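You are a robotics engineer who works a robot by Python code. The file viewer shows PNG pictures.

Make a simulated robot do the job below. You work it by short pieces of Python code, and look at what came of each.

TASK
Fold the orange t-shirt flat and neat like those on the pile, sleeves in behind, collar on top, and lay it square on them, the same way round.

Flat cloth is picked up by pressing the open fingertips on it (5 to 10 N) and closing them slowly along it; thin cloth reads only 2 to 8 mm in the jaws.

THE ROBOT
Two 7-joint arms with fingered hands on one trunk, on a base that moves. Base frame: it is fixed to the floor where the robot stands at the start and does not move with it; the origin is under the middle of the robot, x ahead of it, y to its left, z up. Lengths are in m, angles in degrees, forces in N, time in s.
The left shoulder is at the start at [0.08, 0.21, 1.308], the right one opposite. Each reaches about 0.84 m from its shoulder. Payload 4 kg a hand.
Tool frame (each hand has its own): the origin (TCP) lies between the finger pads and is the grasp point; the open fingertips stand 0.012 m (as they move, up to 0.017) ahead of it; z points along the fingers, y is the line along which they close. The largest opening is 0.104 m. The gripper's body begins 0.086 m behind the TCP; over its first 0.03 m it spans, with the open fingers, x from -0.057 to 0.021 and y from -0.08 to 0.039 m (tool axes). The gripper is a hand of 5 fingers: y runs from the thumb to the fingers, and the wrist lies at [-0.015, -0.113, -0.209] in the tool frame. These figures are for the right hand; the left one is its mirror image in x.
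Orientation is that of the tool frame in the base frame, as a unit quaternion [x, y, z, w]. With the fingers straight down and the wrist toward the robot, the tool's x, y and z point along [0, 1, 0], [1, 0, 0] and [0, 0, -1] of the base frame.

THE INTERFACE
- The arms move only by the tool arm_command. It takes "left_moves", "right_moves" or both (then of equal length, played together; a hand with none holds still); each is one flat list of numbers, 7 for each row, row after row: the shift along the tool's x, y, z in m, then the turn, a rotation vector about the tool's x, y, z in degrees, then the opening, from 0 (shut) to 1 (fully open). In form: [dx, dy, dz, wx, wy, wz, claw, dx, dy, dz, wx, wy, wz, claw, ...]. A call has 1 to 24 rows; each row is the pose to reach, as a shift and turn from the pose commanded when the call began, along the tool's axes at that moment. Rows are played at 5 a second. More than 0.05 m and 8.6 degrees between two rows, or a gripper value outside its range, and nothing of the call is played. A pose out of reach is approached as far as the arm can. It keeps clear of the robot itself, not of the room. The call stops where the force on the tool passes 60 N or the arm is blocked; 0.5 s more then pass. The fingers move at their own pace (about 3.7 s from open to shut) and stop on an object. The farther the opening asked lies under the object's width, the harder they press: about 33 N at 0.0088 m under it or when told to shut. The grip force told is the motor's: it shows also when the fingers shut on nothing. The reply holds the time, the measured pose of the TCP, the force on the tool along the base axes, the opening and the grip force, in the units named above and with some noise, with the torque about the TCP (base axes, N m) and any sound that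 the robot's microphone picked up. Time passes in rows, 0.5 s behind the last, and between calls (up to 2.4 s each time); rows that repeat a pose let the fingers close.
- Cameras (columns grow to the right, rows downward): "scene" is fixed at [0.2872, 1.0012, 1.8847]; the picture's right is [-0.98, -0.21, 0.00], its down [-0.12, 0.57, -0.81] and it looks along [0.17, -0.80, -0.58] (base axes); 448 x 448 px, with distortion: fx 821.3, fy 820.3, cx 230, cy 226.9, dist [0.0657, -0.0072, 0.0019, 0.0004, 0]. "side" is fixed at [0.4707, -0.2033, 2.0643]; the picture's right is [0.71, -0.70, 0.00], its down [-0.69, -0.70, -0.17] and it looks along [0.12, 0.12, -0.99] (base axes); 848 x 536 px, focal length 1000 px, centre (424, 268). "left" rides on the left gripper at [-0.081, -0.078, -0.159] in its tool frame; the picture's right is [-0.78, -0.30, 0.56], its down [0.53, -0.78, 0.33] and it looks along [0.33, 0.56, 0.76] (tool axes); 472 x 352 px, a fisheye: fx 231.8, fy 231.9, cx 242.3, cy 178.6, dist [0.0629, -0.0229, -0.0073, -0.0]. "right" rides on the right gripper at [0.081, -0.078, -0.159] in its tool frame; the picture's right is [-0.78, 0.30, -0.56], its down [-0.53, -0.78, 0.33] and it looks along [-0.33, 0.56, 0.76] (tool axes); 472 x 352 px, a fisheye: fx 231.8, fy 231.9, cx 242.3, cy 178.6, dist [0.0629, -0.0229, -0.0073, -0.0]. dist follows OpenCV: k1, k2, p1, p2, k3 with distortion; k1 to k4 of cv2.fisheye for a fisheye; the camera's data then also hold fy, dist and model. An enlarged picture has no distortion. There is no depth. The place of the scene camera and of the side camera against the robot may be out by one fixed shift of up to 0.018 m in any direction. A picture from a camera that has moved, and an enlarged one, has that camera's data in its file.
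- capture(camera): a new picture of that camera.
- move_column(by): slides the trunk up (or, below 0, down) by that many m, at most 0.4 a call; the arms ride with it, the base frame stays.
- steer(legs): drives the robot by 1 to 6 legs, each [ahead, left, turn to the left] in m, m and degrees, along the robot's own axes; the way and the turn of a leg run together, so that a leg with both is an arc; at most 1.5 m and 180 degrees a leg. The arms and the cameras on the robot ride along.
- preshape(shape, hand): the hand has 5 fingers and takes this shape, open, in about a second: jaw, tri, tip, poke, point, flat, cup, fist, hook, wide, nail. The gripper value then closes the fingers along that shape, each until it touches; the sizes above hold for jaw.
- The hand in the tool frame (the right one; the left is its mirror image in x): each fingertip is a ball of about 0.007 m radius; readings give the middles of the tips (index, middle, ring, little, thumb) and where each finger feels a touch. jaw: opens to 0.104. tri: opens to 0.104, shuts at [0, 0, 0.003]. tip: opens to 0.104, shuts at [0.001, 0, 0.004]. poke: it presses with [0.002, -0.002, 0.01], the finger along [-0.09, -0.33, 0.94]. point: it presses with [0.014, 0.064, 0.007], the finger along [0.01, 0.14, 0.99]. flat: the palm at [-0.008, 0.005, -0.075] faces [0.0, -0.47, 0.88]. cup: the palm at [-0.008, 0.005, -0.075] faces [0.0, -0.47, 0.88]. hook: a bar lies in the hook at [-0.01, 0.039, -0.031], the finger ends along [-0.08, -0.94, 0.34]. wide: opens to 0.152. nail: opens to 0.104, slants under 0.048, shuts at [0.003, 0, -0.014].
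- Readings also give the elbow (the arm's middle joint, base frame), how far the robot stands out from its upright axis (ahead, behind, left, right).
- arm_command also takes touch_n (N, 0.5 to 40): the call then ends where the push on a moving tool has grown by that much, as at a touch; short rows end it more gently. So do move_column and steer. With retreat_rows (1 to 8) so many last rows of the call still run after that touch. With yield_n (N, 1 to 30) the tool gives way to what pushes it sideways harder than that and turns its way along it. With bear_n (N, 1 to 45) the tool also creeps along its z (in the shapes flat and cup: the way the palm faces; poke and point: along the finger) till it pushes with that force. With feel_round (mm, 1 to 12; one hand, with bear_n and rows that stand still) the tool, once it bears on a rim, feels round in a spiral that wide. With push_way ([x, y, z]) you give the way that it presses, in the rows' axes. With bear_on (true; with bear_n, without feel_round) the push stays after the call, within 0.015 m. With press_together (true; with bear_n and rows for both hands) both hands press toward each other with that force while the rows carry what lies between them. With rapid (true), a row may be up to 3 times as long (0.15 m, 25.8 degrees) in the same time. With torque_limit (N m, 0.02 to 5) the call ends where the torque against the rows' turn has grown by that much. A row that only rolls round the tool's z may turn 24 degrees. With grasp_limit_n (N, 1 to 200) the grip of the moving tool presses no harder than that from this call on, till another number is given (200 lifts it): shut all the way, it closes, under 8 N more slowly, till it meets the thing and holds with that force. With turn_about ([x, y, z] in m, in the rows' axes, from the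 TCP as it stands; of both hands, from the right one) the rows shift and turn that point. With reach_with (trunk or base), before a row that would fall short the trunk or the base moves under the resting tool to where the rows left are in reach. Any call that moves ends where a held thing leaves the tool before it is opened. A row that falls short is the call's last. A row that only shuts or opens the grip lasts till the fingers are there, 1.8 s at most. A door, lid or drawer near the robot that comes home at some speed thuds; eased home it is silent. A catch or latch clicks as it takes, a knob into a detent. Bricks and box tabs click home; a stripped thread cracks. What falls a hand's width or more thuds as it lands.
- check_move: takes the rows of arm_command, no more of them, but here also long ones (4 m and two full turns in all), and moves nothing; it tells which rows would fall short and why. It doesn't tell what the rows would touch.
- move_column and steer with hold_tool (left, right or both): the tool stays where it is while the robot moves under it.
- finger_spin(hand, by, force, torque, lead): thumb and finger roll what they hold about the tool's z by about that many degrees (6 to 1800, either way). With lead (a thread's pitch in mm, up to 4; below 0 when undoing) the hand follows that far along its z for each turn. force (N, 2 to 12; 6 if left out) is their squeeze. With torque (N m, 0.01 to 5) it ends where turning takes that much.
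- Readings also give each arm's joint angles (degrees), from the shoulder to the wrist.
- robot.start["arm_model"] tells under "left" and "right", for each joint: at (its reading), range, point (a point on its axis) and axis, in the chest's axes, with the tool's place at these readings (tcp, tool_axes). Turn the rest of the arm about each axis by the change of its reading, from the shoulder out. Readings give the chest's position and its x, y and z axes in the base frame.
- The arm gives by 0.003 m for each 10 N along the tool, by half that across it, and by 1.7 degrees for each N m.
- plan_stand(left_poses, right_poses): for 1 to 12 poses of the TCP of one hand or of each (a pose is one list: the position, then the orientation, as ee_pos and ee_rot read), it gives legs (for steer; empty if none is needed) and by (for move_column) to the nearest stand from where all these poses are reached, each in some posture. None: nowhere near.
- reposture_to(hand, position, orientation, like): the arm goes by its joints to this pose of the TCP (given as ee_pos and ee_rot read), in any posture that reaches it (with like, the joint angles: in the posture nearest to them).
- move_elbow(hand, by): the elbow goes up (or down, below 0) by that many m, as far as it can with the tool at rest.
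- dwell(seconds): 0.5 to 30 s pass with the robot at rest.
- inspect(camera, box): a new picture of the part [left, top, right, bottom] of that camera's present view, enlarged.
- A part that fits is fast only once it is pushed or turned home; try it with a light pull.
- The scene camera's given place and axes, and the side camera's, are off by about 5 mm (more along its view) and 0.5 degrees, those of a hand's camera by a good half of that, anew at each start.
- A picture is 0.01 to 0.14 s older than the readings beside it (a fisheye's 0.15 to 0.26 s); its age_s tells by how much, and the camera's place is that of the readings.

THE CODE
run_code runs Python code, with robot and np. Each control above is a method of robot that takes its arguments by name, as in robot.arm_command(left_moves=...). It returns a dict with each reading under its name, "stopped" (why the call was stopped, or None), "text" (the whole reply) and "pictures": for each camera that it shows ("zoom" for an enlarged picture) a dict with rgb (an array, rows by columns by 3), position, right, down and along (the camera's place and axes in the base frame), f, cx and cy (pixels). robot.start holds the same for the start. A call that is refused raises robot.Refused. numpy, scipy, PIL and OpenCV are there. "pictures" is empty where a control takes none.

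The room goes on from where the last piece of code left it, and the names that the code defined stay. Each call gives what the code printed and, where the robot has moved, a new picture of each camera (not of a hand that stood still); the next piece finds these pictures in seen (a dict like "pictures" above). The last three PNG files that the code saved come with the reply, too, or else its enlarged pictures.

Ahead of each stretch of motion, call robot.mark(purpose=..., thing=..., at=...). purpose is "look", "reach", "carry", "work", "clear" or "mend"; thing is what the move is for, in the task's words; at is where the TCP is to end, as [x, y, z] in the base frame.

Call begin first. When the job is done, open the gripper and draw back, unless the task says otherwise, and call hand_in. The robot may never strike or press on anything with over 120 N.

Request:
begin()

```text
The code runs in /workdir/runs/start0.
time: 0.0
left_ee_pos: [0.4458, 0.1118, 1.0724]
left_ee_rot: [0.707, 0.707, -0.001, -0.002]
left_wrist_force: [0.0, 0.0, 0.0]
left_ft_torque: [0.0, 0.0, 0.0]
left_gripper_width: 0.1036
left_finger_force: 0.1
left_shape: jaw
left_fingertips: [[-0.0062, 0.0575, 0.0027], [0.011, 0.0596, 0.0041], [0.0274, 0.0604, -0.0001], [0.0439, 0.0562, -0.0189], [0.0002, -0.0589, 0.0025]]
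left_joint angles: [-65.1, 38.8, 57.1, 120.0, -33.9, -97.9, -15.1]
left_elbow: [0.14, 0.04, 1.067]
right_ee_pos: [0.322, -0.2818, 1.0616]
right_ee_rot: [0.706, 0.708, 0.0, 0.0]
right_wrist_force: [0.0, 0.0, 0.0]
right_ft_torque: [0.0, 0.0, 0.0]
right_gripper_width: 0.1036
right_finger_force: 0.0
right_shape: jaw
right_fingertips: [[0.0069, 0.0585, 0.003], [-0.0104, 0.0587, 0.0043], [-0.0275, 0.059, -0.0005], [-0.0436, 0.0567, -0.0195], [0.0, -0.0593, 0.0018]]
right_joint angles: [97.1, 13.3, -66.5, 142.1, 30.0, -108.9, -7.8]
right_elbow: [0.054, -0.268, 1.014]
trunk travel left (down, up): [-0.683, 0.157]
robot x, y, heading: [-0.0031, -0.0012, -0.1]
stands out: [0.52, 0.27, 0.3, 0.34]
chest position: [0.002, -0.0011, 1.3075]
chest axes: [[1.0, 0.0, -0.0015], [0.0, 1.0, 0.0008], [0.0015, -0.0008, 1.0]]
at 0 s; pictures: scene, right, left, side
```

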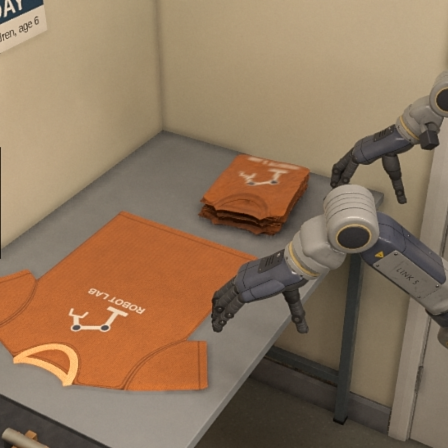

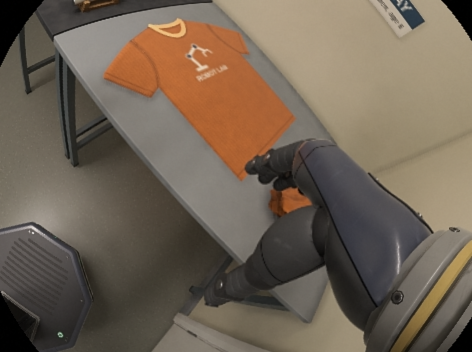

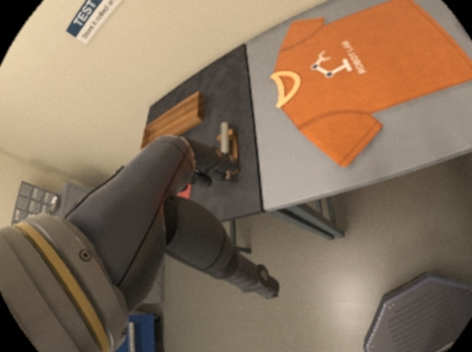

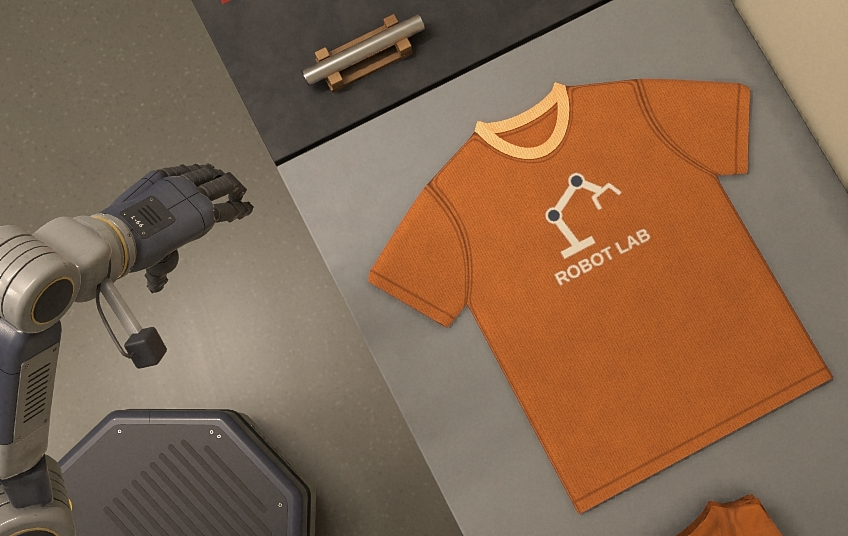

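```python
import json, pprint
from PIL import Image
print(robot.start.keys())
for k,v in robot.start['pictures'].items():
    print(k, {a:(b if a!='rgb' else b.shape) for a,b in v.items()})
pprint.pprint(robot.start['arm_model'])
r=robot.inspect(camera='scene', box=[190,140,320,250])
print(r['text'])
r2=robot.inspect(camera='side', box=[640,436,848,536])
r3=robot.inspect(camera='right', box=[240,150,340,240])
```

```text
dict_keys(['stopped', 'text', 'time', 'left_ee_pos', 'left_ee_rot', 'left_wrist_force', 'left_ft_torque', 'left_gripper_width', 'left_finger_force', 'left_shape', 'left_fingertips', 'left_joint angles', 'left_elbow', 'right_ee_pos', 'right_ee_rot', 'right_wrist_force', 'right_ft_torque', 'right_gripper_width', 'right_finger_force', 'right_shape', 'right_fingertips', 'right_joint angles', 'right_elbow', 'trunk travel left (down, up)', 'robot x, y, heading', 'stands out', 'chest position', 'chest axes', 'pictures', 'arm_model'])
scene {'position': array([0.2872, 1.0012, 1.8847]), 'right': array([-0.9771, -0.2128,  0.    ]), 'down': array([-0.1236,  0.5674, -0.8141]), 'along': array([ 0.1732, -0.7955, -0.5807]), 'f': 821.3, 'cx': 230.0, 'cy': 226.9, 'fy': 820.3, 'dist': array([ 0.0657, -0.0072,  0.0019,  0.0004,  0.    ]), 'model': 'radial', 'age_s': 0.091, 'rgb': (448, 448, 3)}
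right {'position': array([ 0.2443, -0.2012,  1.2209]), 'right': array([ 0.2975, -0.7761,  0.556 ]), 'down': array([-0.7764, -0.5356, -0.3322]), 'along': array([ 0.5557, -0.3328, -0.7619]), 'f': 231.8, 'cx': 242.3, 'cy': 178.6, 'fy': 231.9, 'dist': array([ 0.0629, -0.0229, -0.0073, -0.    ]), 'model': 'fisheye', 'age_s': 0.177, 'rgb': (352, 472, 3)}
left {'position': array([0.3693, 0.031 , 1.2311]), 'right': array([-0.2975, -0.7751, -0.5574]), 'down': array([-0.7787,  0.5348, -0.3281]), 'along': array([ 0.5524,  0.3365, -0.7627]), 'f': 231.8, 'cx': 242.3, 'cy': 178.6, 'fy': 231.9, 'dist': array([ 0.0629, -0.0229, -0.0073, -0.    ]), 'model': 'fisheye', 'age_s': 0.211, 'rgb': (352, 472, 3)}
side {'position': array([ 0.4707, -0.2033,  2.0643]), 'right': array([ 0.7143, -0.6999,  0.    ]), 'down': array([-0.6899, -0.7041, -0.1682]), 'along': array([ 0.1177,  0.1201, -0.9858]), 'f': 1000.2, 'cx': 424.0, 'cy': 268.0, 'age_s': 0.089, 'rgb': (536, 848, 3)}
{'left': {'at': [-65.09, 38.83, 57.07, 119.98, -33.9, -97.92, -15.08],
          'axis': [[-0.0015, 0.0008, 1.0],
                   [-0.907, -0.4211, -0.0011],
                   [-0.2653, 0.5694, 0.7781],
                   [-0.2185, -0.8215, 0.5267],
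                   [-0.6808, -0.2583, -0.6854],
                   [0.2086, -0.9654, 0.1566],
                   [-0.6015, -0.0003, 0.7988]],
          'point': [[0.0779, 0.2111, 0.07],
                    [0.078, 0.2111, 0.0],
                    [0.1019, 0.1598, -0.07],
                    [0.1388, 0.0409, -0.2402],
                    [0.1902, 0.0758, -0.1644],
                    [0.3291, 0.1285, -0.0246],
                    [0.3712, 0.1285, -0.0805]],
          'range': [[-107.0, 107.0],
                    [-66.0, 124.0],
                    [-147.0, 147.0],
                    [2.0, 147.0],
                    [-164.0, 164.0],
                    [-115.0, 115.0],
                    [-172.0, 172.0]],
          'slides': [False, False, False, False, False, False, False],
          'tcp': [0.4425, 0.1136, -0.2338],
          'tool_axes': [[-0.0008, 1.0, -0.0001],
                        [1.0, 0.0008, -0.0004],
                        [-0.0004, -0.0001, -1.0]]},
 'right': {'at': [97.11, 13.26, -66.47, 142.06, 30.02, -108.93, -7.82],
           'axis': [[0.0015, -0.0008, -1.0],
                    [-0.9923, 0.1239, -0.0016],
                    [-0.0269, -0.2284, -0.9732],
                    [-0.5069, -0.836, 0.2102],
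                    [0.5509, -0.1267, 0.8249],
                    [-0.1073, -0.991, -0.0805],
                    [0.6041, -0.0007, -0.7969]],
           'point': [[0.0779, -0.2089, 0.0704],
                     [0.078, -0.2089, 0.0004],
                     [0.0756, -0.2295, -0.0872],
                     [0.0527, -0.2675, -0.2934],
                     [0.0923, -0.269, -0.2038],
                     [0.2047, -0.2948, -0.0355],
                     [0.247, -0.2949, -0.0913]],
           'range': [[-107.0, 107.0],
                     [-66.0, 124.0],
                     [-147.0, 147.0],
                     [2.0, 147.0],
                     [-164.0, 164.0],
                     [-115.0, 115.0],
                     [-172.0, 172.0]],
           'slides': [False, False, False, False, False, False, False],
           'tcp': [0.3187, -0.28, -0.2444],
           'tool_axes': [[-0.0011, 1.0, -0.0017],
                         [1.0, 0.0011, 0.0028],
                         [0.0028, -0.0017, -1.0]]}}
3.45 times; it has an f, cx and cy of its own
at 0 s; pictures: 002_zoom.png, 003_zoom.png, 004_zoom.png
```

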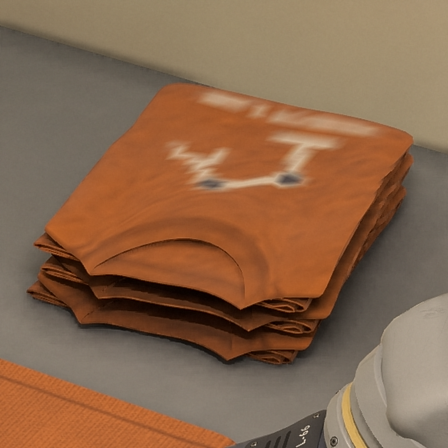

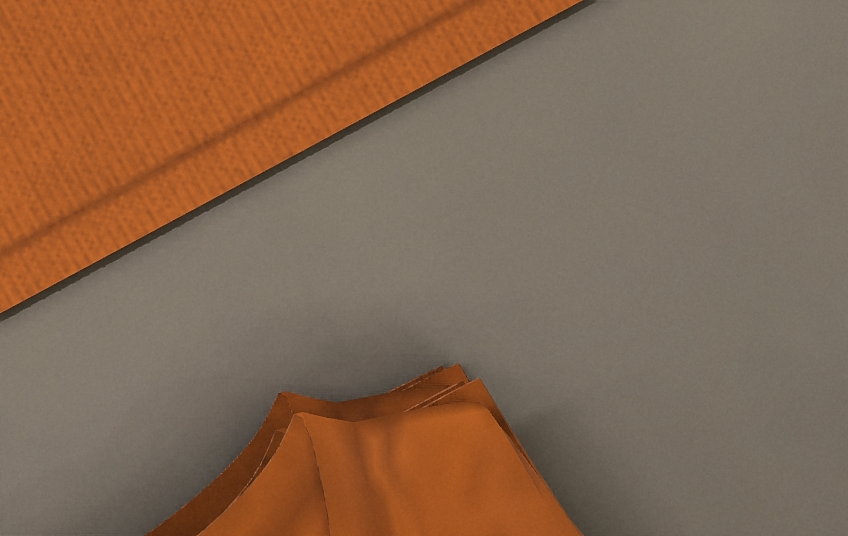

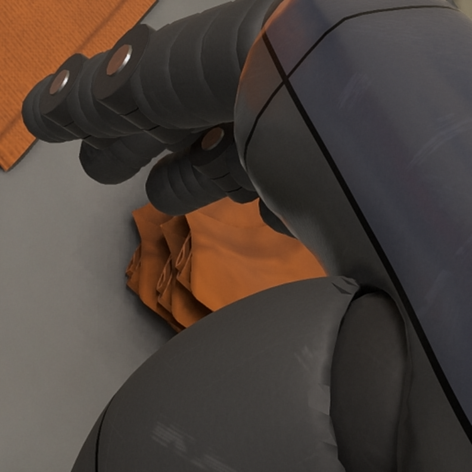

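```python
import cv2
from scipy.spatial.transform import Rotation as Rot
from scipy.optimize import least_squares
def ray(p,u,v):
    K=np.array([[p['f'],0,p['cx']],[0,p.get('fy',p['f']),p['cy']],[0,0,1.]])
    pt=np.array([[[u,v]]],float)
    m=p.get('model')
    if m=='fisheye': x,y=cv2.fisheye.undistortPoints(pt,K,np.array(p['dist'],float))[0,0]
    elif m=='radial': x,y=cv2.undistortPoints(pt,K,np.array(p['dist'],float))[0,0]
    else: x,y=(u-K[0,2])/K[0,0],(v-K[1,2])/K[1,1]
    d=x*np.array(p['right'])+y*np.array(p['down'])+np.array(p['along'])
    return np.array(p['position']),d/np.linalg.norm(d)
def onz(p,u,v,z):
    o,d=ray(p,u,v); return o+d*(z-o[2])/d[2]
def proj(p,P):
    P=np.atleast_2d(np.array(P,float))-np.array(p['position'])
    c=np.stack([P@np.array(p['right']),P@np.array(p['down']),P@np.array(p['along'])],1)
    K=np.array([[p['f'],0,p['cx']],[0,p.get('fy',p['f']),p['cy']],[0,0,1.]])
    m=p.get('model')
    if m=='fisheye':
        r=np.hypot(c[:,0],c[:,1])+1e-12; th=np.arctan2(r,c[:,2]); k=p['dist']
        td=th*(1+k[0]*th**2+k[1]*th**4+k[2]*th**6+k[3]*th**8)
        return np.stack([K[0,0]*td*c[:,0]/r+K[0,2],K[1,1]*td*c[:,1]/r+K[1,2]],1)
    x=c[:,0]/c[:,2];y=c[:,1]/c[:,2]
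    if m=='radial':
        k1,k2,p1,p2,k3=p['dist'];r2=x*x+y*y;s=1+k1*r2+k2*r2**2+k3*r2**3
        x,y=x*s+2*p1*x*y+p2*(r2+2*x*x), y*s+p1*(r2+2*y*y)+2*p2*x*y
    return np.stack([K[0,0]*x+K[0,2],K[1,1]*y+K[1,2]],1)
def tri(obs):
    A=np.zeros((3,3));b=np.zeros(3);R=[]
    for p,u,v in obs:
        o,d=ray(p,u,v);M=np.eye(3)-np.outer(d,d);A+=M;b+=M@o;R.append((o,M))
    X=np.linalg.solve(A,b)
    return X,[round(float(np.linalg.norm(M@(X-o))),4) for o,M in R]
S=robot.start['pictures']
def up(p,name,s=3):
    Image.fromarray(p['rgb']).resize((p['rgb'].shape[1]*s,p['rgb'].shape[0]*s),Image.LANCZOS).save(name)
up(S['scene'],'a.png',3);up(S['left'],'b.png',3);up(S['right'],'c.png',3)
```

```text
at 0 s; pictures: a.png, b.png, c.png
```

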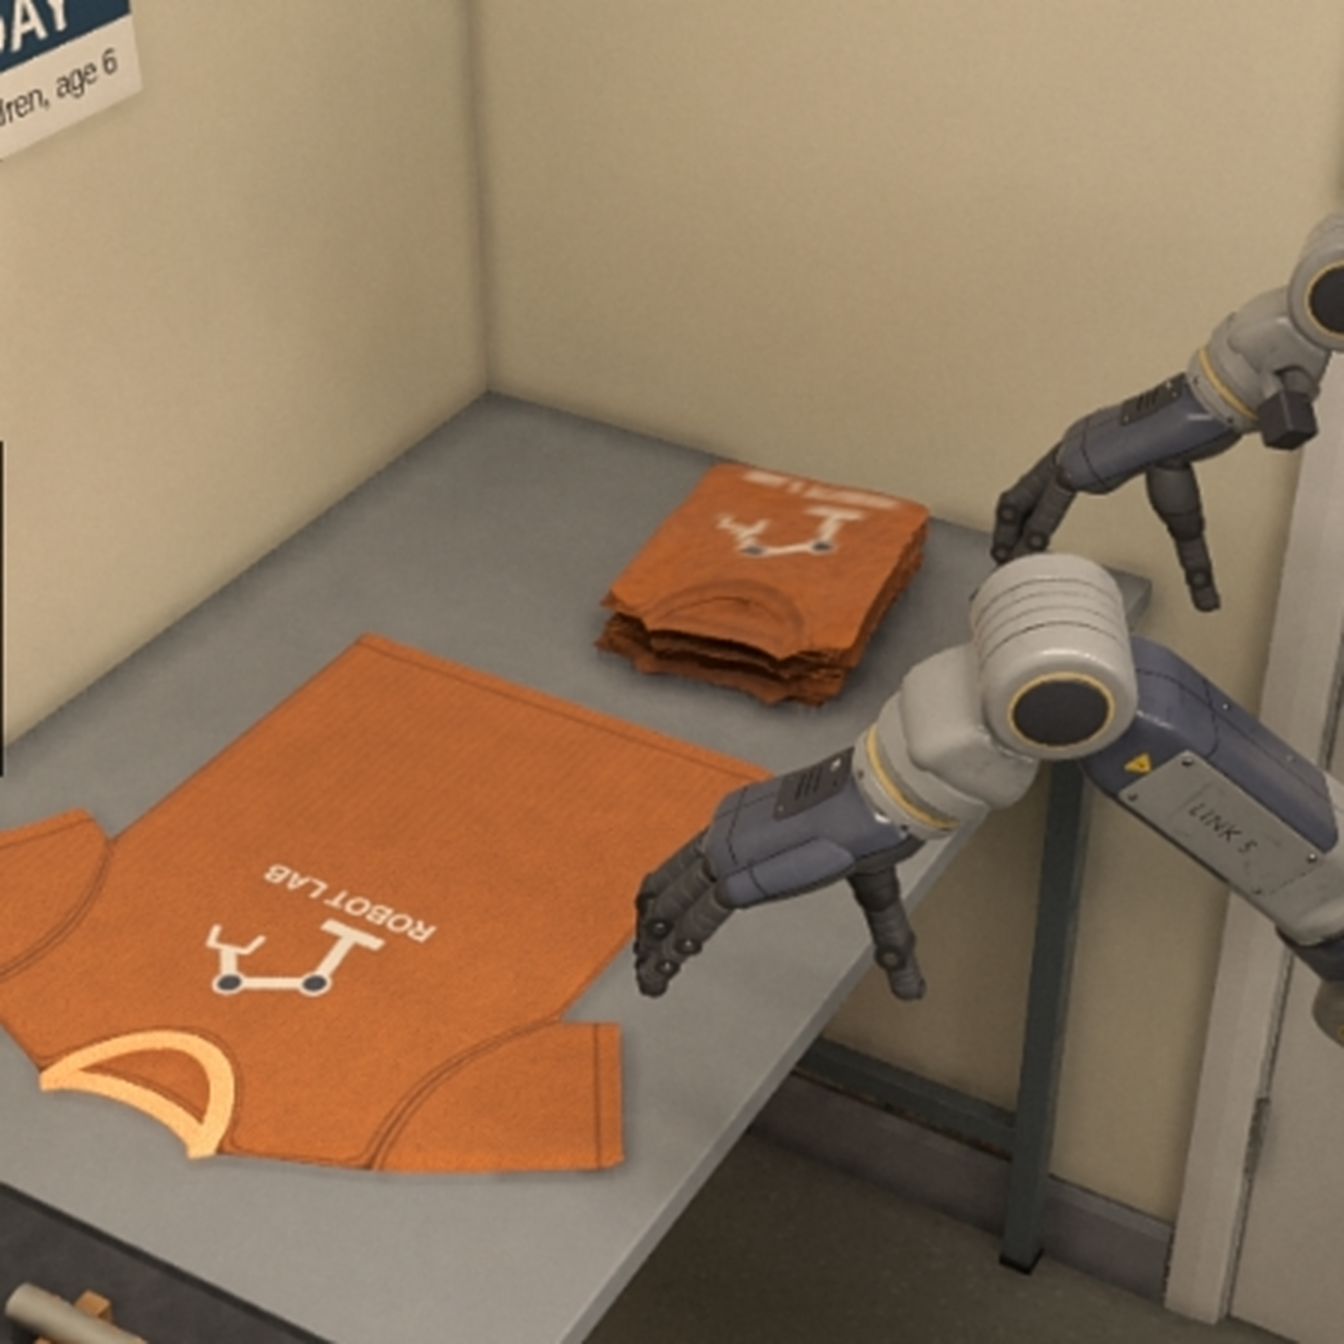

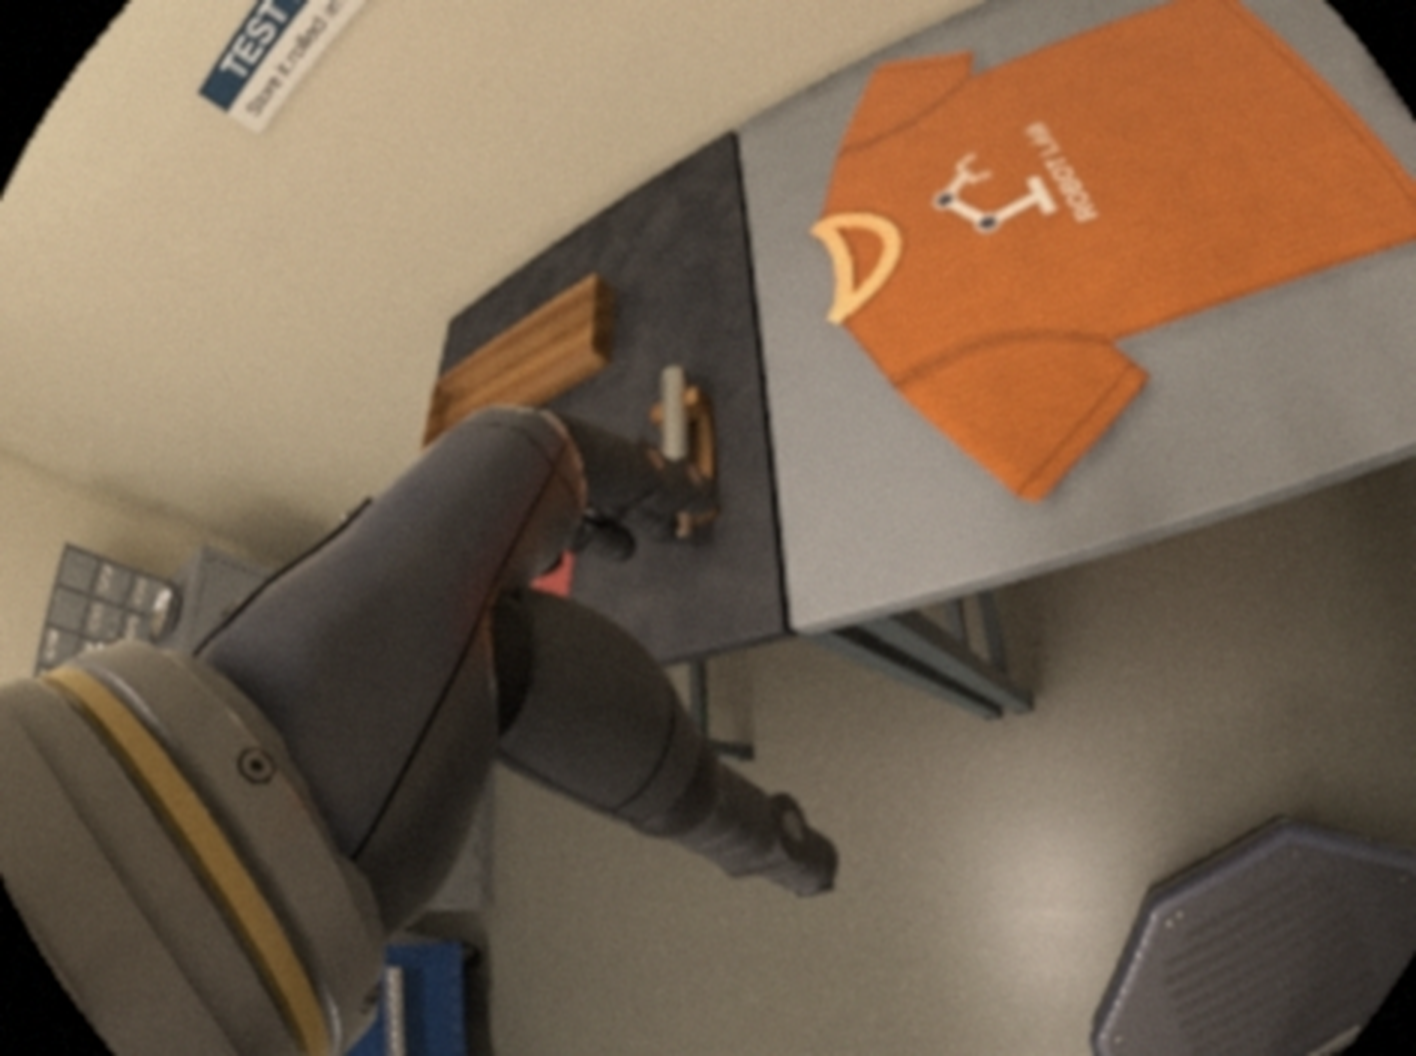

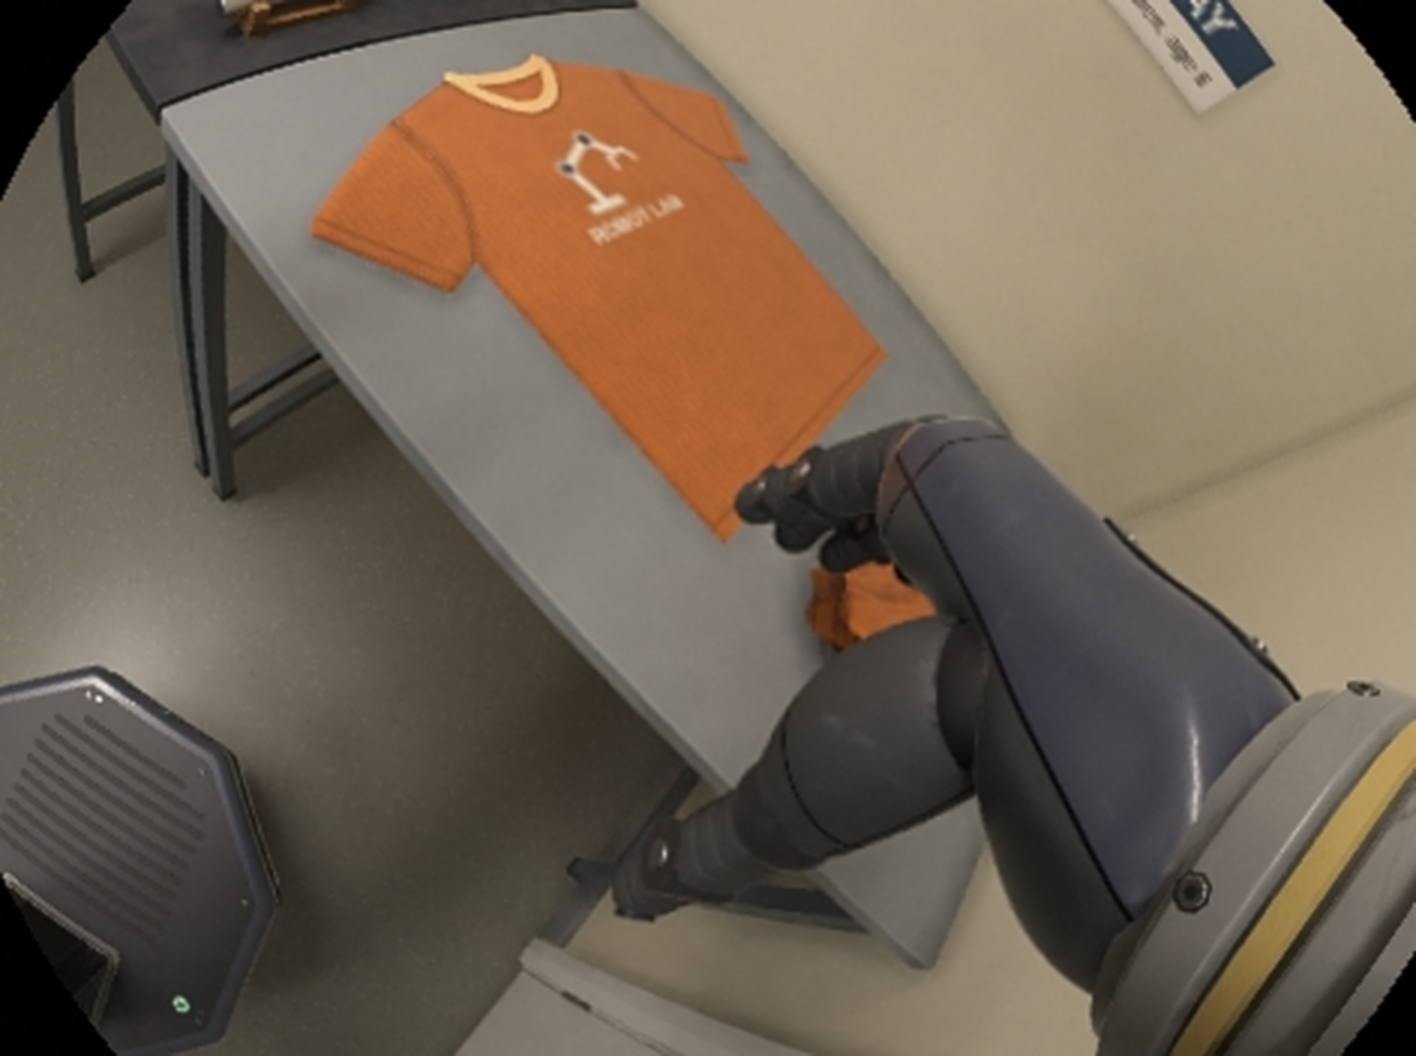

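```python
def f3(u,v): return ((u+.5)/3-.5,(v+.5)/3-.5)
L={
 'dot1':dict(side=(553.8,215.5),scene=f3(315,984),left=f3(988,222),right=f3(567,168)),
 'dot2':dict(side=(576.5,181),scene=f3(229,983),left=f3(944,201),right=f3(583,139)),
 'hemN':dict(side=(579,514),right=f3(725,543)),
 'hemF':dict(side=(833,378),scene=f3(362,633),right=f3(887,355)),
 'slvNtop':dict(side=(368,280),scene=f3(623,1164),left=f3(1036,503),right=f3(312,233)),
 'slvNbot':dict(side=(449,327),scene=f3(620,1025),left=f3(1149,376),right=f3(453,292)),
 'pitN':dict(side=(467,304),scene=f3(560,1020),left=f3(1116,342),right=f3(477,263)),
 'colN':dict(side=(477,121),scene=f3(192,1158),left=f3(834,323),right=f3(445,75)),
 'colF':dict(side=(557,82),scene=f3(40,1086),left=f3(812,230),right=f3(534,55)),
 'slvFbot':dict(side=(748,174),scene=f3(82,809),left=f3(972,53),right=f3(747,162)),
 'slvFtop':dict(side=(751,85),left=f3(877,66),right=f3(720,98)),
 'pitF':dict(side=(718,176),scene=f3(112,838),left=f3(973,77),right=f3(724,163)),
 'tabNL':dict(side=(277,165),left=f3(793,628),right=f3(163,110)),
}
for k,o in L.items():
    X,e=tri([(S[c],*uv) for c,uv in o.items()])
    s=f"{k:8s} {X.round(4)} {e}"
    if 'left' in o: s+=f"  hands {tri([(S[c],*o[c]) for c in ('left','right')])[0].round(4)}"
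    if 'scene' in o: s+=f"  fixed {tri([(S[c],*o[c]) for c in ('scene','side')])[0].round(4)}"
    print(s)
```

```text
dot1     [ 0.7842 -0.1042  0.8064] [0.0144, 0.01, 0.0072, 0.0076]  hands [ 0.7858 -0.0975  0.8096]  fixed [ 0.7876 -0.1178  0.7876]
dot2     [ 0.8377 -0.0926  0.8063] [0.0147, 0.009, 0.0077, 0.0074]  hands [ 0.8403 -0.0855  0.8079]  fixed [ 0.842  -0.1063  0.7885]
hemN     [ 0.5465 -0.3953  0.794 ] [0.0083, 0.0083]
hemF     [ 0.8857 -0.4986  0.8016] [0.0112, 0.0101, 0.0113]  fixed [ 0.8891 -0.5138  0.7867]
slvNtop  [0.556  0.0024 0.8031] [0.0135, 0.0115, 0.0077, 0.0071]  hands [0.56   0.0083 0.8058]  fixed [ 0.5549 -0.0087  0.7838]
slvNbot  [ 0.5869 -0.1114  0.8021] [0.015, 0.0121, 0.0083, 0.0085]  hands [ 0.5904 -0.104   0.8049]  fixed [ 0.5861 -0.1258  0.7833]
pitN     [ 0.624  -0.1085  0.8024] [0.0131, 0.0112, 0.0063, 0.0079]  hands [ 0.6252 -0.1024  0.8076]  fixed [ 0.624  -0.1209  0.7847]
colN     [0.8024 0.0528 0.8023] [0.0126, 0.0063, 0.0038, 0.0077]  hands [0.7929 0.0556 0.8124]  fixed [0.8073 0.0433 0.7877]
colF     [0.9152 0.0175 0.8063] [0.0135, 0.0079, 0.0054, 0.0073]  hands [0.9111 0.0226 0.8121]  fixed [0.9214 0.0066 0.789 ]
slvFbot  [ 1.0038 -0.2401  0.8064] [0.0159, 0.0093, 0.009, 0.0087]  hands [ 1.0072 -0.232   0.8074]  fixed [ 1.0101 -0.2573  0.7883]
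slvFtop  [ 1.1032 -0.1635  0.8025] [0.0133, 0.0062, 0.0083]  hands [ 1.0937 -0.1558  0.8084]
pitF     [ 0.9737 -0.2176  0.8027] [0.0138, 0.0102, 0.0089, 0.007]  hands [ 0.981  -0.2114  0.8007]  fixed [ 0.9784 -0.2319  0.788 ]
tabNL    [0.5747 0.1884 0.8122] [0.0103, 0.0053, 0.0056]  hands [0.5752 0.1957 0.809 ]
at 0 s; pictures: none, as the robot has not moved
```

```python
def corr(p,x):
    q=dict(p); R=Rot.from_rotvec(x[3:6]).as_matrix()
    q['position']=np.array(p['position'])+x[:3]
    for k in('right','down','along'): q[k]=R@np.array(p[k])
    return q
cams=['scene','side','left','right'];names=list(L)
def unpack(x):
    sh=x[:3]; C={}
    for i,c in enumerate(cams):
        y=x[3+6*i:9+6*i].copy()
        if i<2:y[:3]+=sh
        C[c]=y
    return C,x[27],x[28:].reshape(-1,2)
def res(x):
    C,z,P=unpack(x);r=list(x[:3]/0.012)
    for i,c in enumerate(cams):
        y=x[3+6*i:9+6*i];s=1 if i<2 else .55
        r+=list(y[:3]/(0.004*s))+list(y[3:]/np.radians(.35*s))
    for n,p in zip(names,P):
        for c,uv in L[n].items():
            r+=list((proj(corr(S[c],C[c]),[*p,z-(0.003 if n=='tabNL' else 0)])[0]-uv)/(1.0 if c=='side' else .7))
    return np.array(r)
x0=np.r_[np.zeros(27),.8,np.array([onz(S['side'],*L[n]['side'],.79)[:2] for n in names]).ravel()]
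o=least_squares(res,x0,loss='soft_l1');C,zt,P=unpack(o.x)
print(zt,o.x[:3],np.sqrt(np.mean(o.fun**2)))
for c in cams:print(c,C[c][:3].round(4),np.degrees(C[c][3:]).round(2))
for n,p in zip(names,P):print(n,p.round(4))
def topdown(p,z,x0=0.2,x1=1.3,y0=-1.1,y1=0.4,s=800,grid=True):
    # picture: up=+x, left=+y
    xs=x1-np.arange(int((x1-x0)*s))/s; ys=y1-np.arange(int((y1-y0)*s))/s
    X,Y=np.meshgrid(xs,ys,indexing='ij')
    uv=proj(p,np.stack([X.ravel(),Y.ravel(),np.full(X.size,z)],1)).astype(np.float32)
    im=cv2.remap(p['rgb'],uv[:,0].reshape(X.shape),uv[:,1].reshape(X.shape),cv2.INTER_CUBIC)
    if grid:
        for g in np.arange(np.ceil(x0*10)/10,x1,.1):
            v=int(round((x1-g)*s));cv2.line(im,(0,v),(im.shape[1],v),(0,255,255),1);cv2.putText(im,f"{g:.1f}",(2,v-2),0,.45,(255,255,0),1)
        for g in np.arange(np.ceil(y0*10)/10,y1,.1):
            u=int(round((y1-g)*s));cv2.line(im,(u,0),(u,im.shape[0]),(0,255,255),1);cv2.putText(im,f"{g:.1f}",(u+2,12),0,.45,(255,255,0),1)
    return im
for c,n in zip(['side','scene','right'],'abc'):
    Image.fromarray(topdown(corr(S[c],C[c]),zt)).save(n+'.png')
```

```text
0.7984307219394019 [0.00681499 0.0112812  0.00499451] 0.5591407631491256
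scene [0.0092 0.0107 0.0039] [-0.13  0.08  0.39]
side [0.0053 0.0128 0.0067] [0.19 0.12 0.1 ]
left [-0.0017  0.001   0.0013] [ 0.06 -0.05 -0.04]
right [ 0.0013 -0.0014 -0.0016] [-0.13  0.12 -0.04]
dot1 [ 0.7949 -0.0995]
dot2 [ 0.8492 -0.0877]
hemN [ 0.5459 -0.3865]
hemF [ 0.8967 -0.4934]
slvNtop [0.5626 0.0086]
slvNbot [ 0.5934 -0.1064]
pitN [ 0.6312 -0.1033]
colN [0.8129 0.0609]
colF [0.9279 0.0245]
slvFbot [ 1.0174 -0.2372]
slvFtop [ 1.109  -0.1584]
pitF [ 0.9851 -0.2129]
tabNL [0.583  0.2031]
at 0 s; pictures: a.png, b.png, c.png
```

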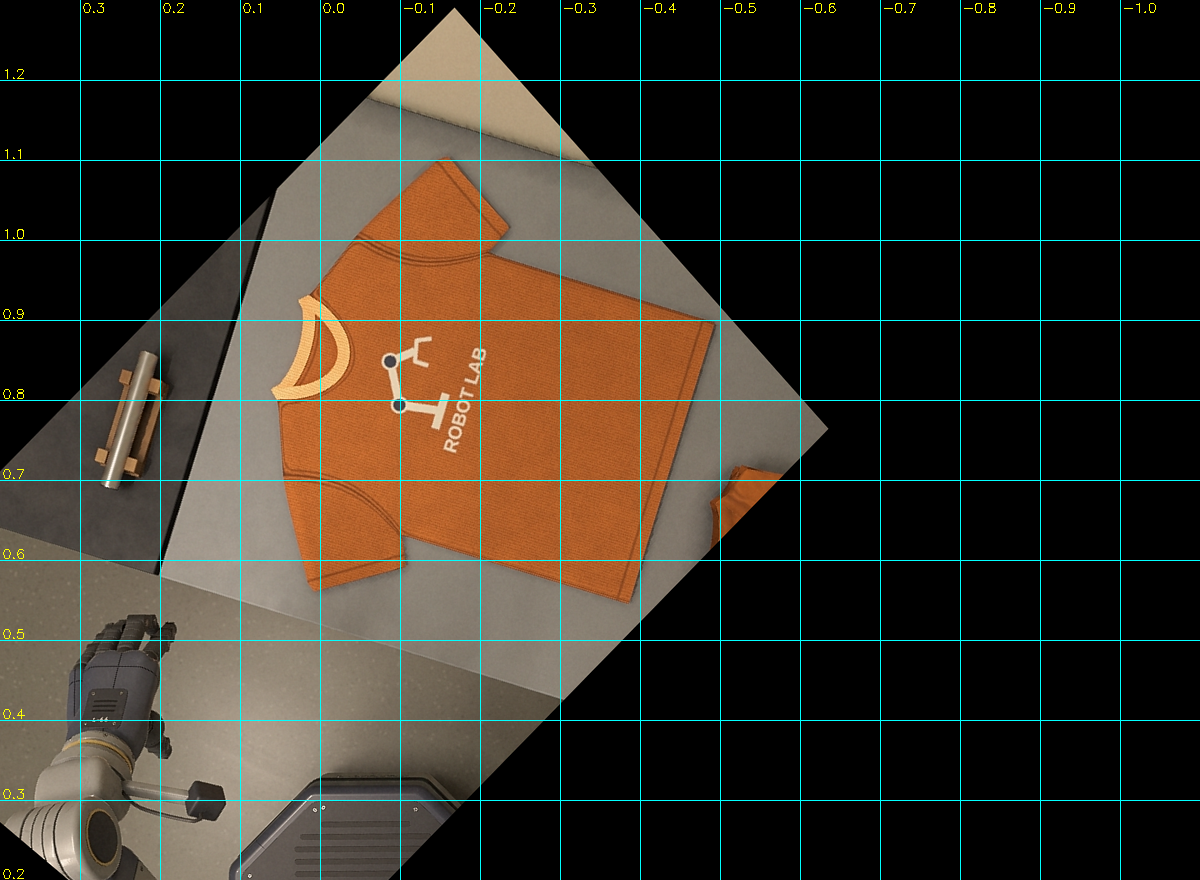

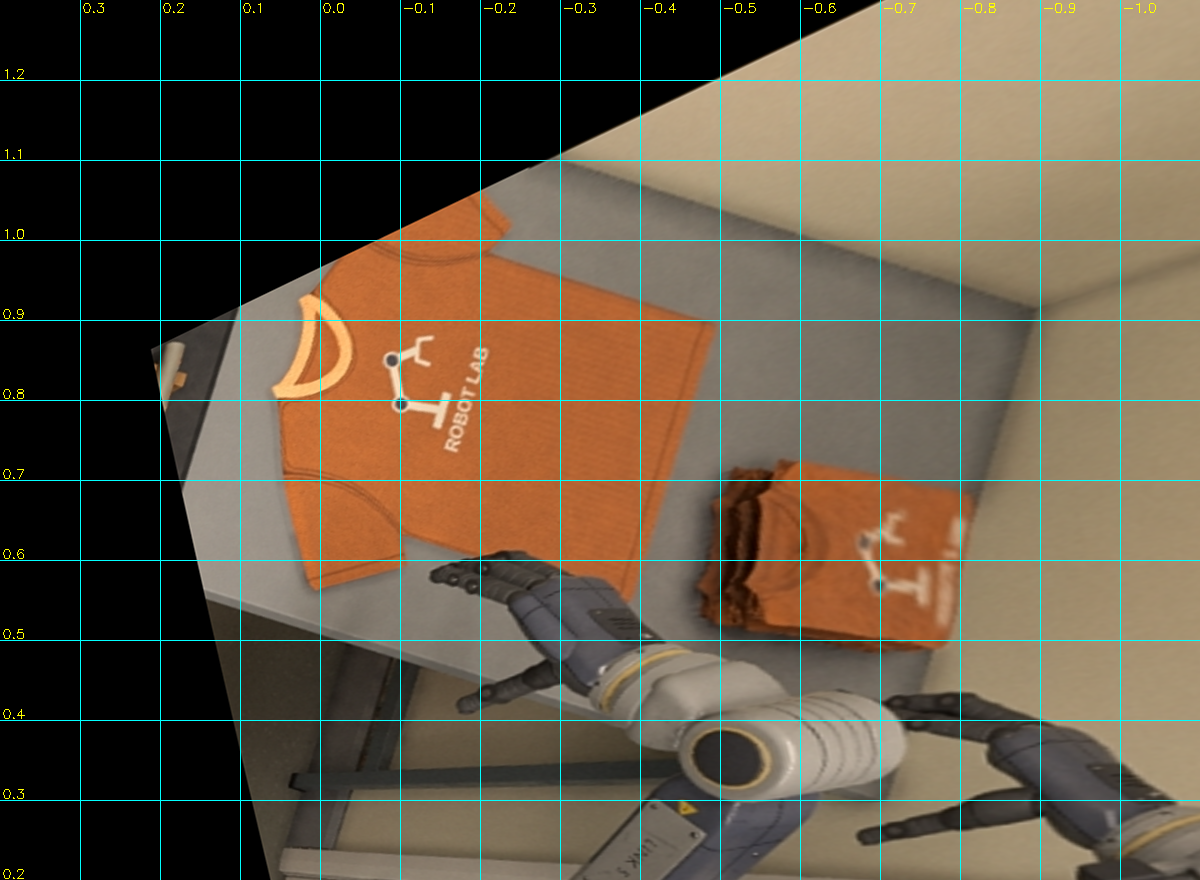

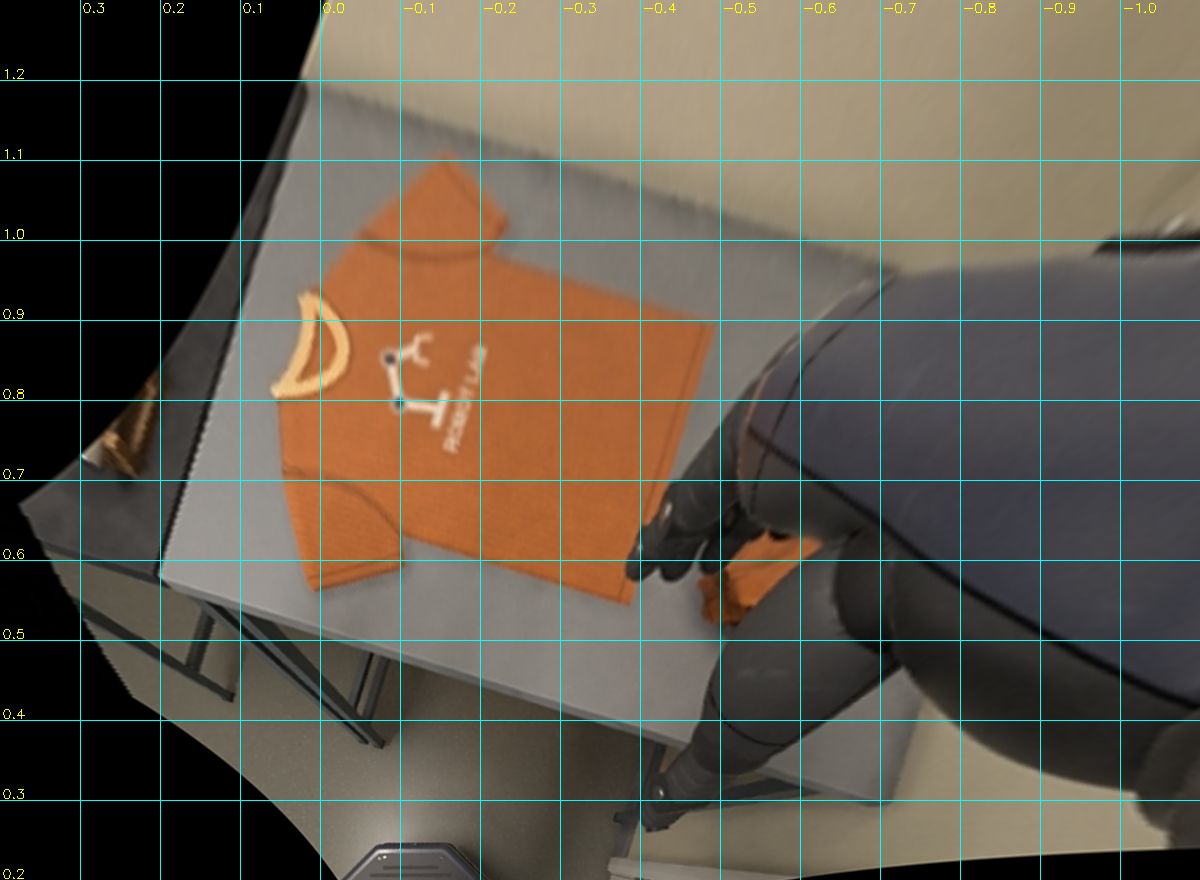

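```python
z1=robot.inspect(camera='scene', box=[5,325,85,405])
z2=robot.inspect(camera='scene', box=[230,175,305,250])
z3=robot.inspect(camera='side', box=[450,70,600,170])
```

```text
at 0 s; pictures: 005_zoom.png, 006_zoom.png, 007_zoom.png
```

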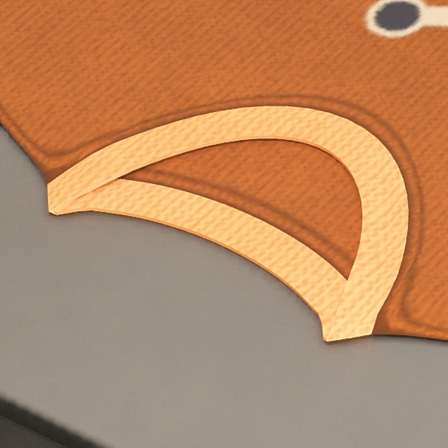

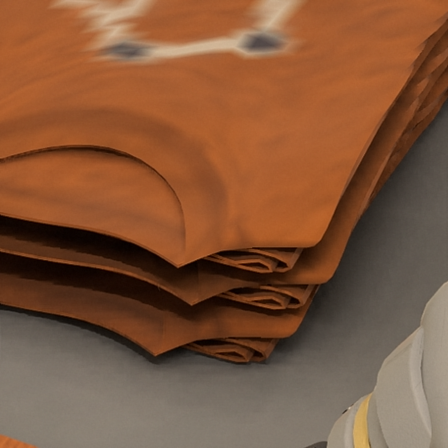

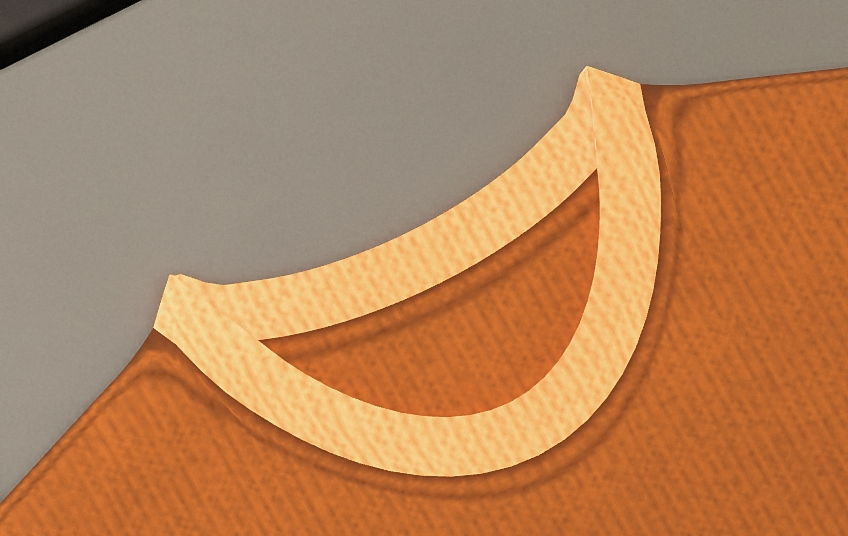

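```python
z4=robot.inspect(camera='scene', box=[192,165,267,240])
z5=robot.inspect(camera='scene', box=[140,325,220,405])
z6=robot.inspect(camera='right', box=[205,130,285,210])
```

```text
at 0 s; pictures: 008_zoom.png, 009_zoom.png, 010_zoom.png
```

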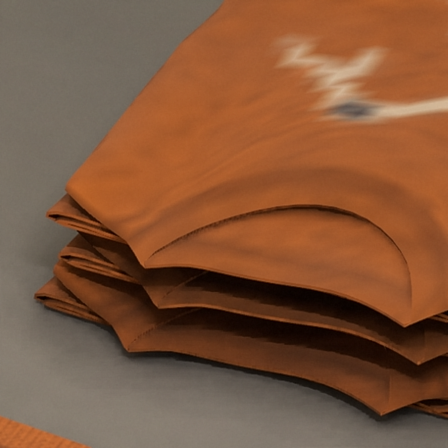

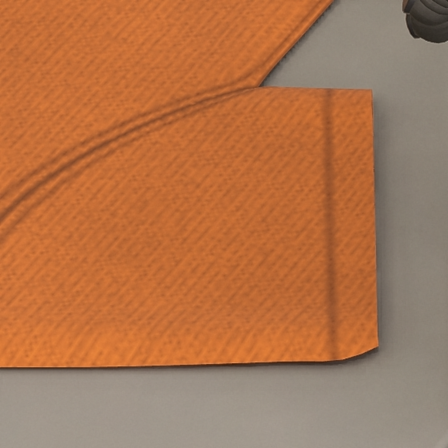

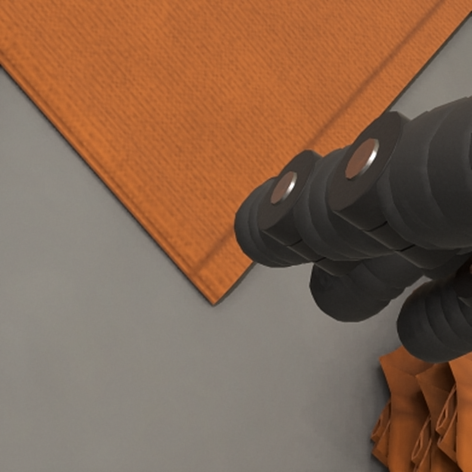

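```python
def Z(r,c): return corr(r['pictures']['zoom'],C[c])
SC={c:corr(S[c],C[c]) for c in cams}
zs=Z(r2,'side');za=Z(z4,'scene');zb=Z(z2,'scene');zp=Z(r,'scene')
hN,hF=P[2],P[3]
ang=np.arctan2(*(hF-hN)[::-1]);print(np.degrees(ang))
e1=onz(SC['side'],277,165,zt)[:2];e2=onz(SC['side'],465,535,zt)[:2];print('edge',np.degrees(np.arctan2(*(e1-e2)[::-1]))-90)
TH=np.radians(-17.0);O=np.array([0.583,0.2031,0]);RT=Rot.from_euler('z',TH).as_matrix()
def T(X):return (np.array(X,float)-O)@RT
def B(x):return np.array(x,float)@RT.T+O
for n,p in zip(names,P):print(n,T([*p,0]).round(3))
for n,a,b in [('bot tip',(128,351),(280,392)),('top tip',(146,267),(298,412)),('bot hem corner',(35,296),(460,364)),('top hem corner',(47,214),(479,379)),('top shoulder',(66,187),(487,405))]:
    X,e=tri([(za,*a),(zs,*b)]);print(n,X.round(4),T(X).round(4),e)
for zz in (.83,.84,.85):
  print(zz)
  for n,uv in dict(farfold=(165,84),nearfold=(412,136),nearsh=(322,296),farsh=(45,232),tipF=(89,275),tipN=(243,309),dot1=(289,179),dot2=(211,184)).items():
    print('  ',n,T(onz(zp,*uv,zz)).round(3))
for n,uv in dict(corner=f3(489,391),rightnear=f3(1150,580),wall=f3(0,750)).items():print(n,T(onz(SC['scene'],*uv,zt)).round(3))
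print('robot',T([0,0,0]))
def tdT(p,z,u0=-.1,u1=.7,v0=-1.0,v1=0.05,s=1100,grid=.1):
    us=u1-np.arange(int((u1-u0)*s))/s; vs=v1-np.arange(int((v1-v0)*s))/s
    X,Y=np.meshgrid(us,vs,indexing='ij')
    uv=proj(p,B(np.stack([X.ravel(),Y.ravel(),np.full(X.size,z)],1))).astype(np.float32)
    im=cv2.remap(p['rgb'],uv[:,0].reshape(X.shape),uv[:,1].reshape(X.shape),cv2.INTER_CUBIC)
    if grid:
        o=im.copy()
        for g in np.arange(np.ceil(u0/grid-1e-6)*grid,u1,grid):
            v=int(round((u1-g)*s));cv2.line(o,(0,v),(im.shape[1],v),(0,255,255),1)
        for g in np.arange(np.ceil(v0/grid-1e-6)*grid,v1,grid):
            u=int(round((v1-g)*s));cv2.line(o,(u,0),(u,im.shape[0]),(0,255,255),1)
        im=cv2.addWeighted(im,.6,o,.4,0)
        for g in np.arange(np.ceil(u0/grid-1e-6)*grid,u1,grid):cv2.putText(im,f"{g:.2f}",(2,int(round((u1-g)*s))-2),0,.45,(255,255,0),1)
        for g in np.arange(np.ceil(v0/grid-1e-6)*grid,v1,grid):cv2.putText(im,f"{g:.2f}",(int(round((v1-g)*s))+2,12),0,.45,(255,255,0),1)
    return im
Image.fromarray(tdT(SC['side'],zt)).save('a.png')
Image.fromarray(tdT(zp,.84,.05,.45,-1,-.6,2000,.05)).save('b.png')
```

```text
-16.956171206871815
edge -16.98568165750693
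dot1 [ 0.291 -0.227  0.   ]
dot2 [ 0.34 -0.2   0.  ]
hemN [ 0.137 -0.575  0.   ]
hemF [ 0.504 -0.574  0.   ]
slvNtop [ 0.037 -0.192  0.   ]
slvNbot [ 0.1   -0.293  0.   ]
pitN [ 0.136 -0.279  0.   ]
colN [ 0.261 -0.069  0.   ]
colF [ 0.382 -0.07   0.   ]
slvFbot [ 0.544 -0.294  0.   ]
slvFtop [ 0.609 -0.192  0.   ]
pitF [ 0.506 -0.28   0.   ]
tabNL [-0.  0.  0.]
bot tip [ 0.6717 -0.487   0.8   ] [ 0.2866 -0.634   0.8   ] [0.001, 0.001]
top tip [ 0.6643 -0.4849  0.8417] [ 0.2789 -0.6342  0.8417] [0.0016, 0.0016]
bot hem corner [ 0.7175 -0.5205  0.7963] [ 0.3402 -0.6526  0.7963] [0.0011, 0.0011]
top hem corner [ 0.7105 -0.5163  0.8387] [ 0.3323 -0.6507  0.8387] [0.0009, 0.0009]
top shoulder [ 0.7041 -0.5201  0.8497] [ 0.3273 -0.6562  0.8497] [0.0013, 0.0013]
0.83
   farfold [ 0.365 -0.892  0.83 ]
   nearfold [ 0.176 -0.916  0.83 ]
   nearsh [ 0.142 -0.704  0.83 ]
   farsh [ 0.339 -0.678  0.83 ]
   tipF [ 0.287 -0.648  0.83 ]
   tipN [ 0.18  -0.664  0.83 ]
   dot1 [ 0.226 -0.821  0.83 ]
   dot2 [ 0.271 -0.788  0.83 ]
0.84
   farfold [ 0.357 -0.877  0.84 ]
   nearfold [ 0.17  -0.901  0.84 ]
   nearsh [ 0.135 -0.69   0.84 ]
   farsh [ 0.331 -0.665  0.84 ]
   tipF [ 0.28  -0.636  0.84 ]
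   tipN [ 0.173 -0.652  0.84 ]
   dot1 [ 0.219 -0.807  0.84 ]
   dot2 [ 0.263 -0.774  0.84 ]
0.85
   farfold [ 0.349 -0.862  0.85 ]
   nearfold [ 0.163 -0.886  0.85 ]
   nearsh [ 0.129 -0.677  0.85 ]
   farsh [ 0.323 -0.653  0.85 ]
   tipF [ 0.272 -0.623  0.85 ]
   tipN [ 0.167 -0.639  0.85 ]
   dot1 [ 0.212 -0.792  0.85 ]
   dot2 [ 0.256 -0.76   0.85 ]
corner [ 0.636 -0.952  0.798]
rightnear [-0.004 -0.953  0.798]
wall [ 0.643 -0.318  0.798]
robot [-0.49814498 -0.3646782   0.        ]
at 0 s; pictures: a.png, b.png
```

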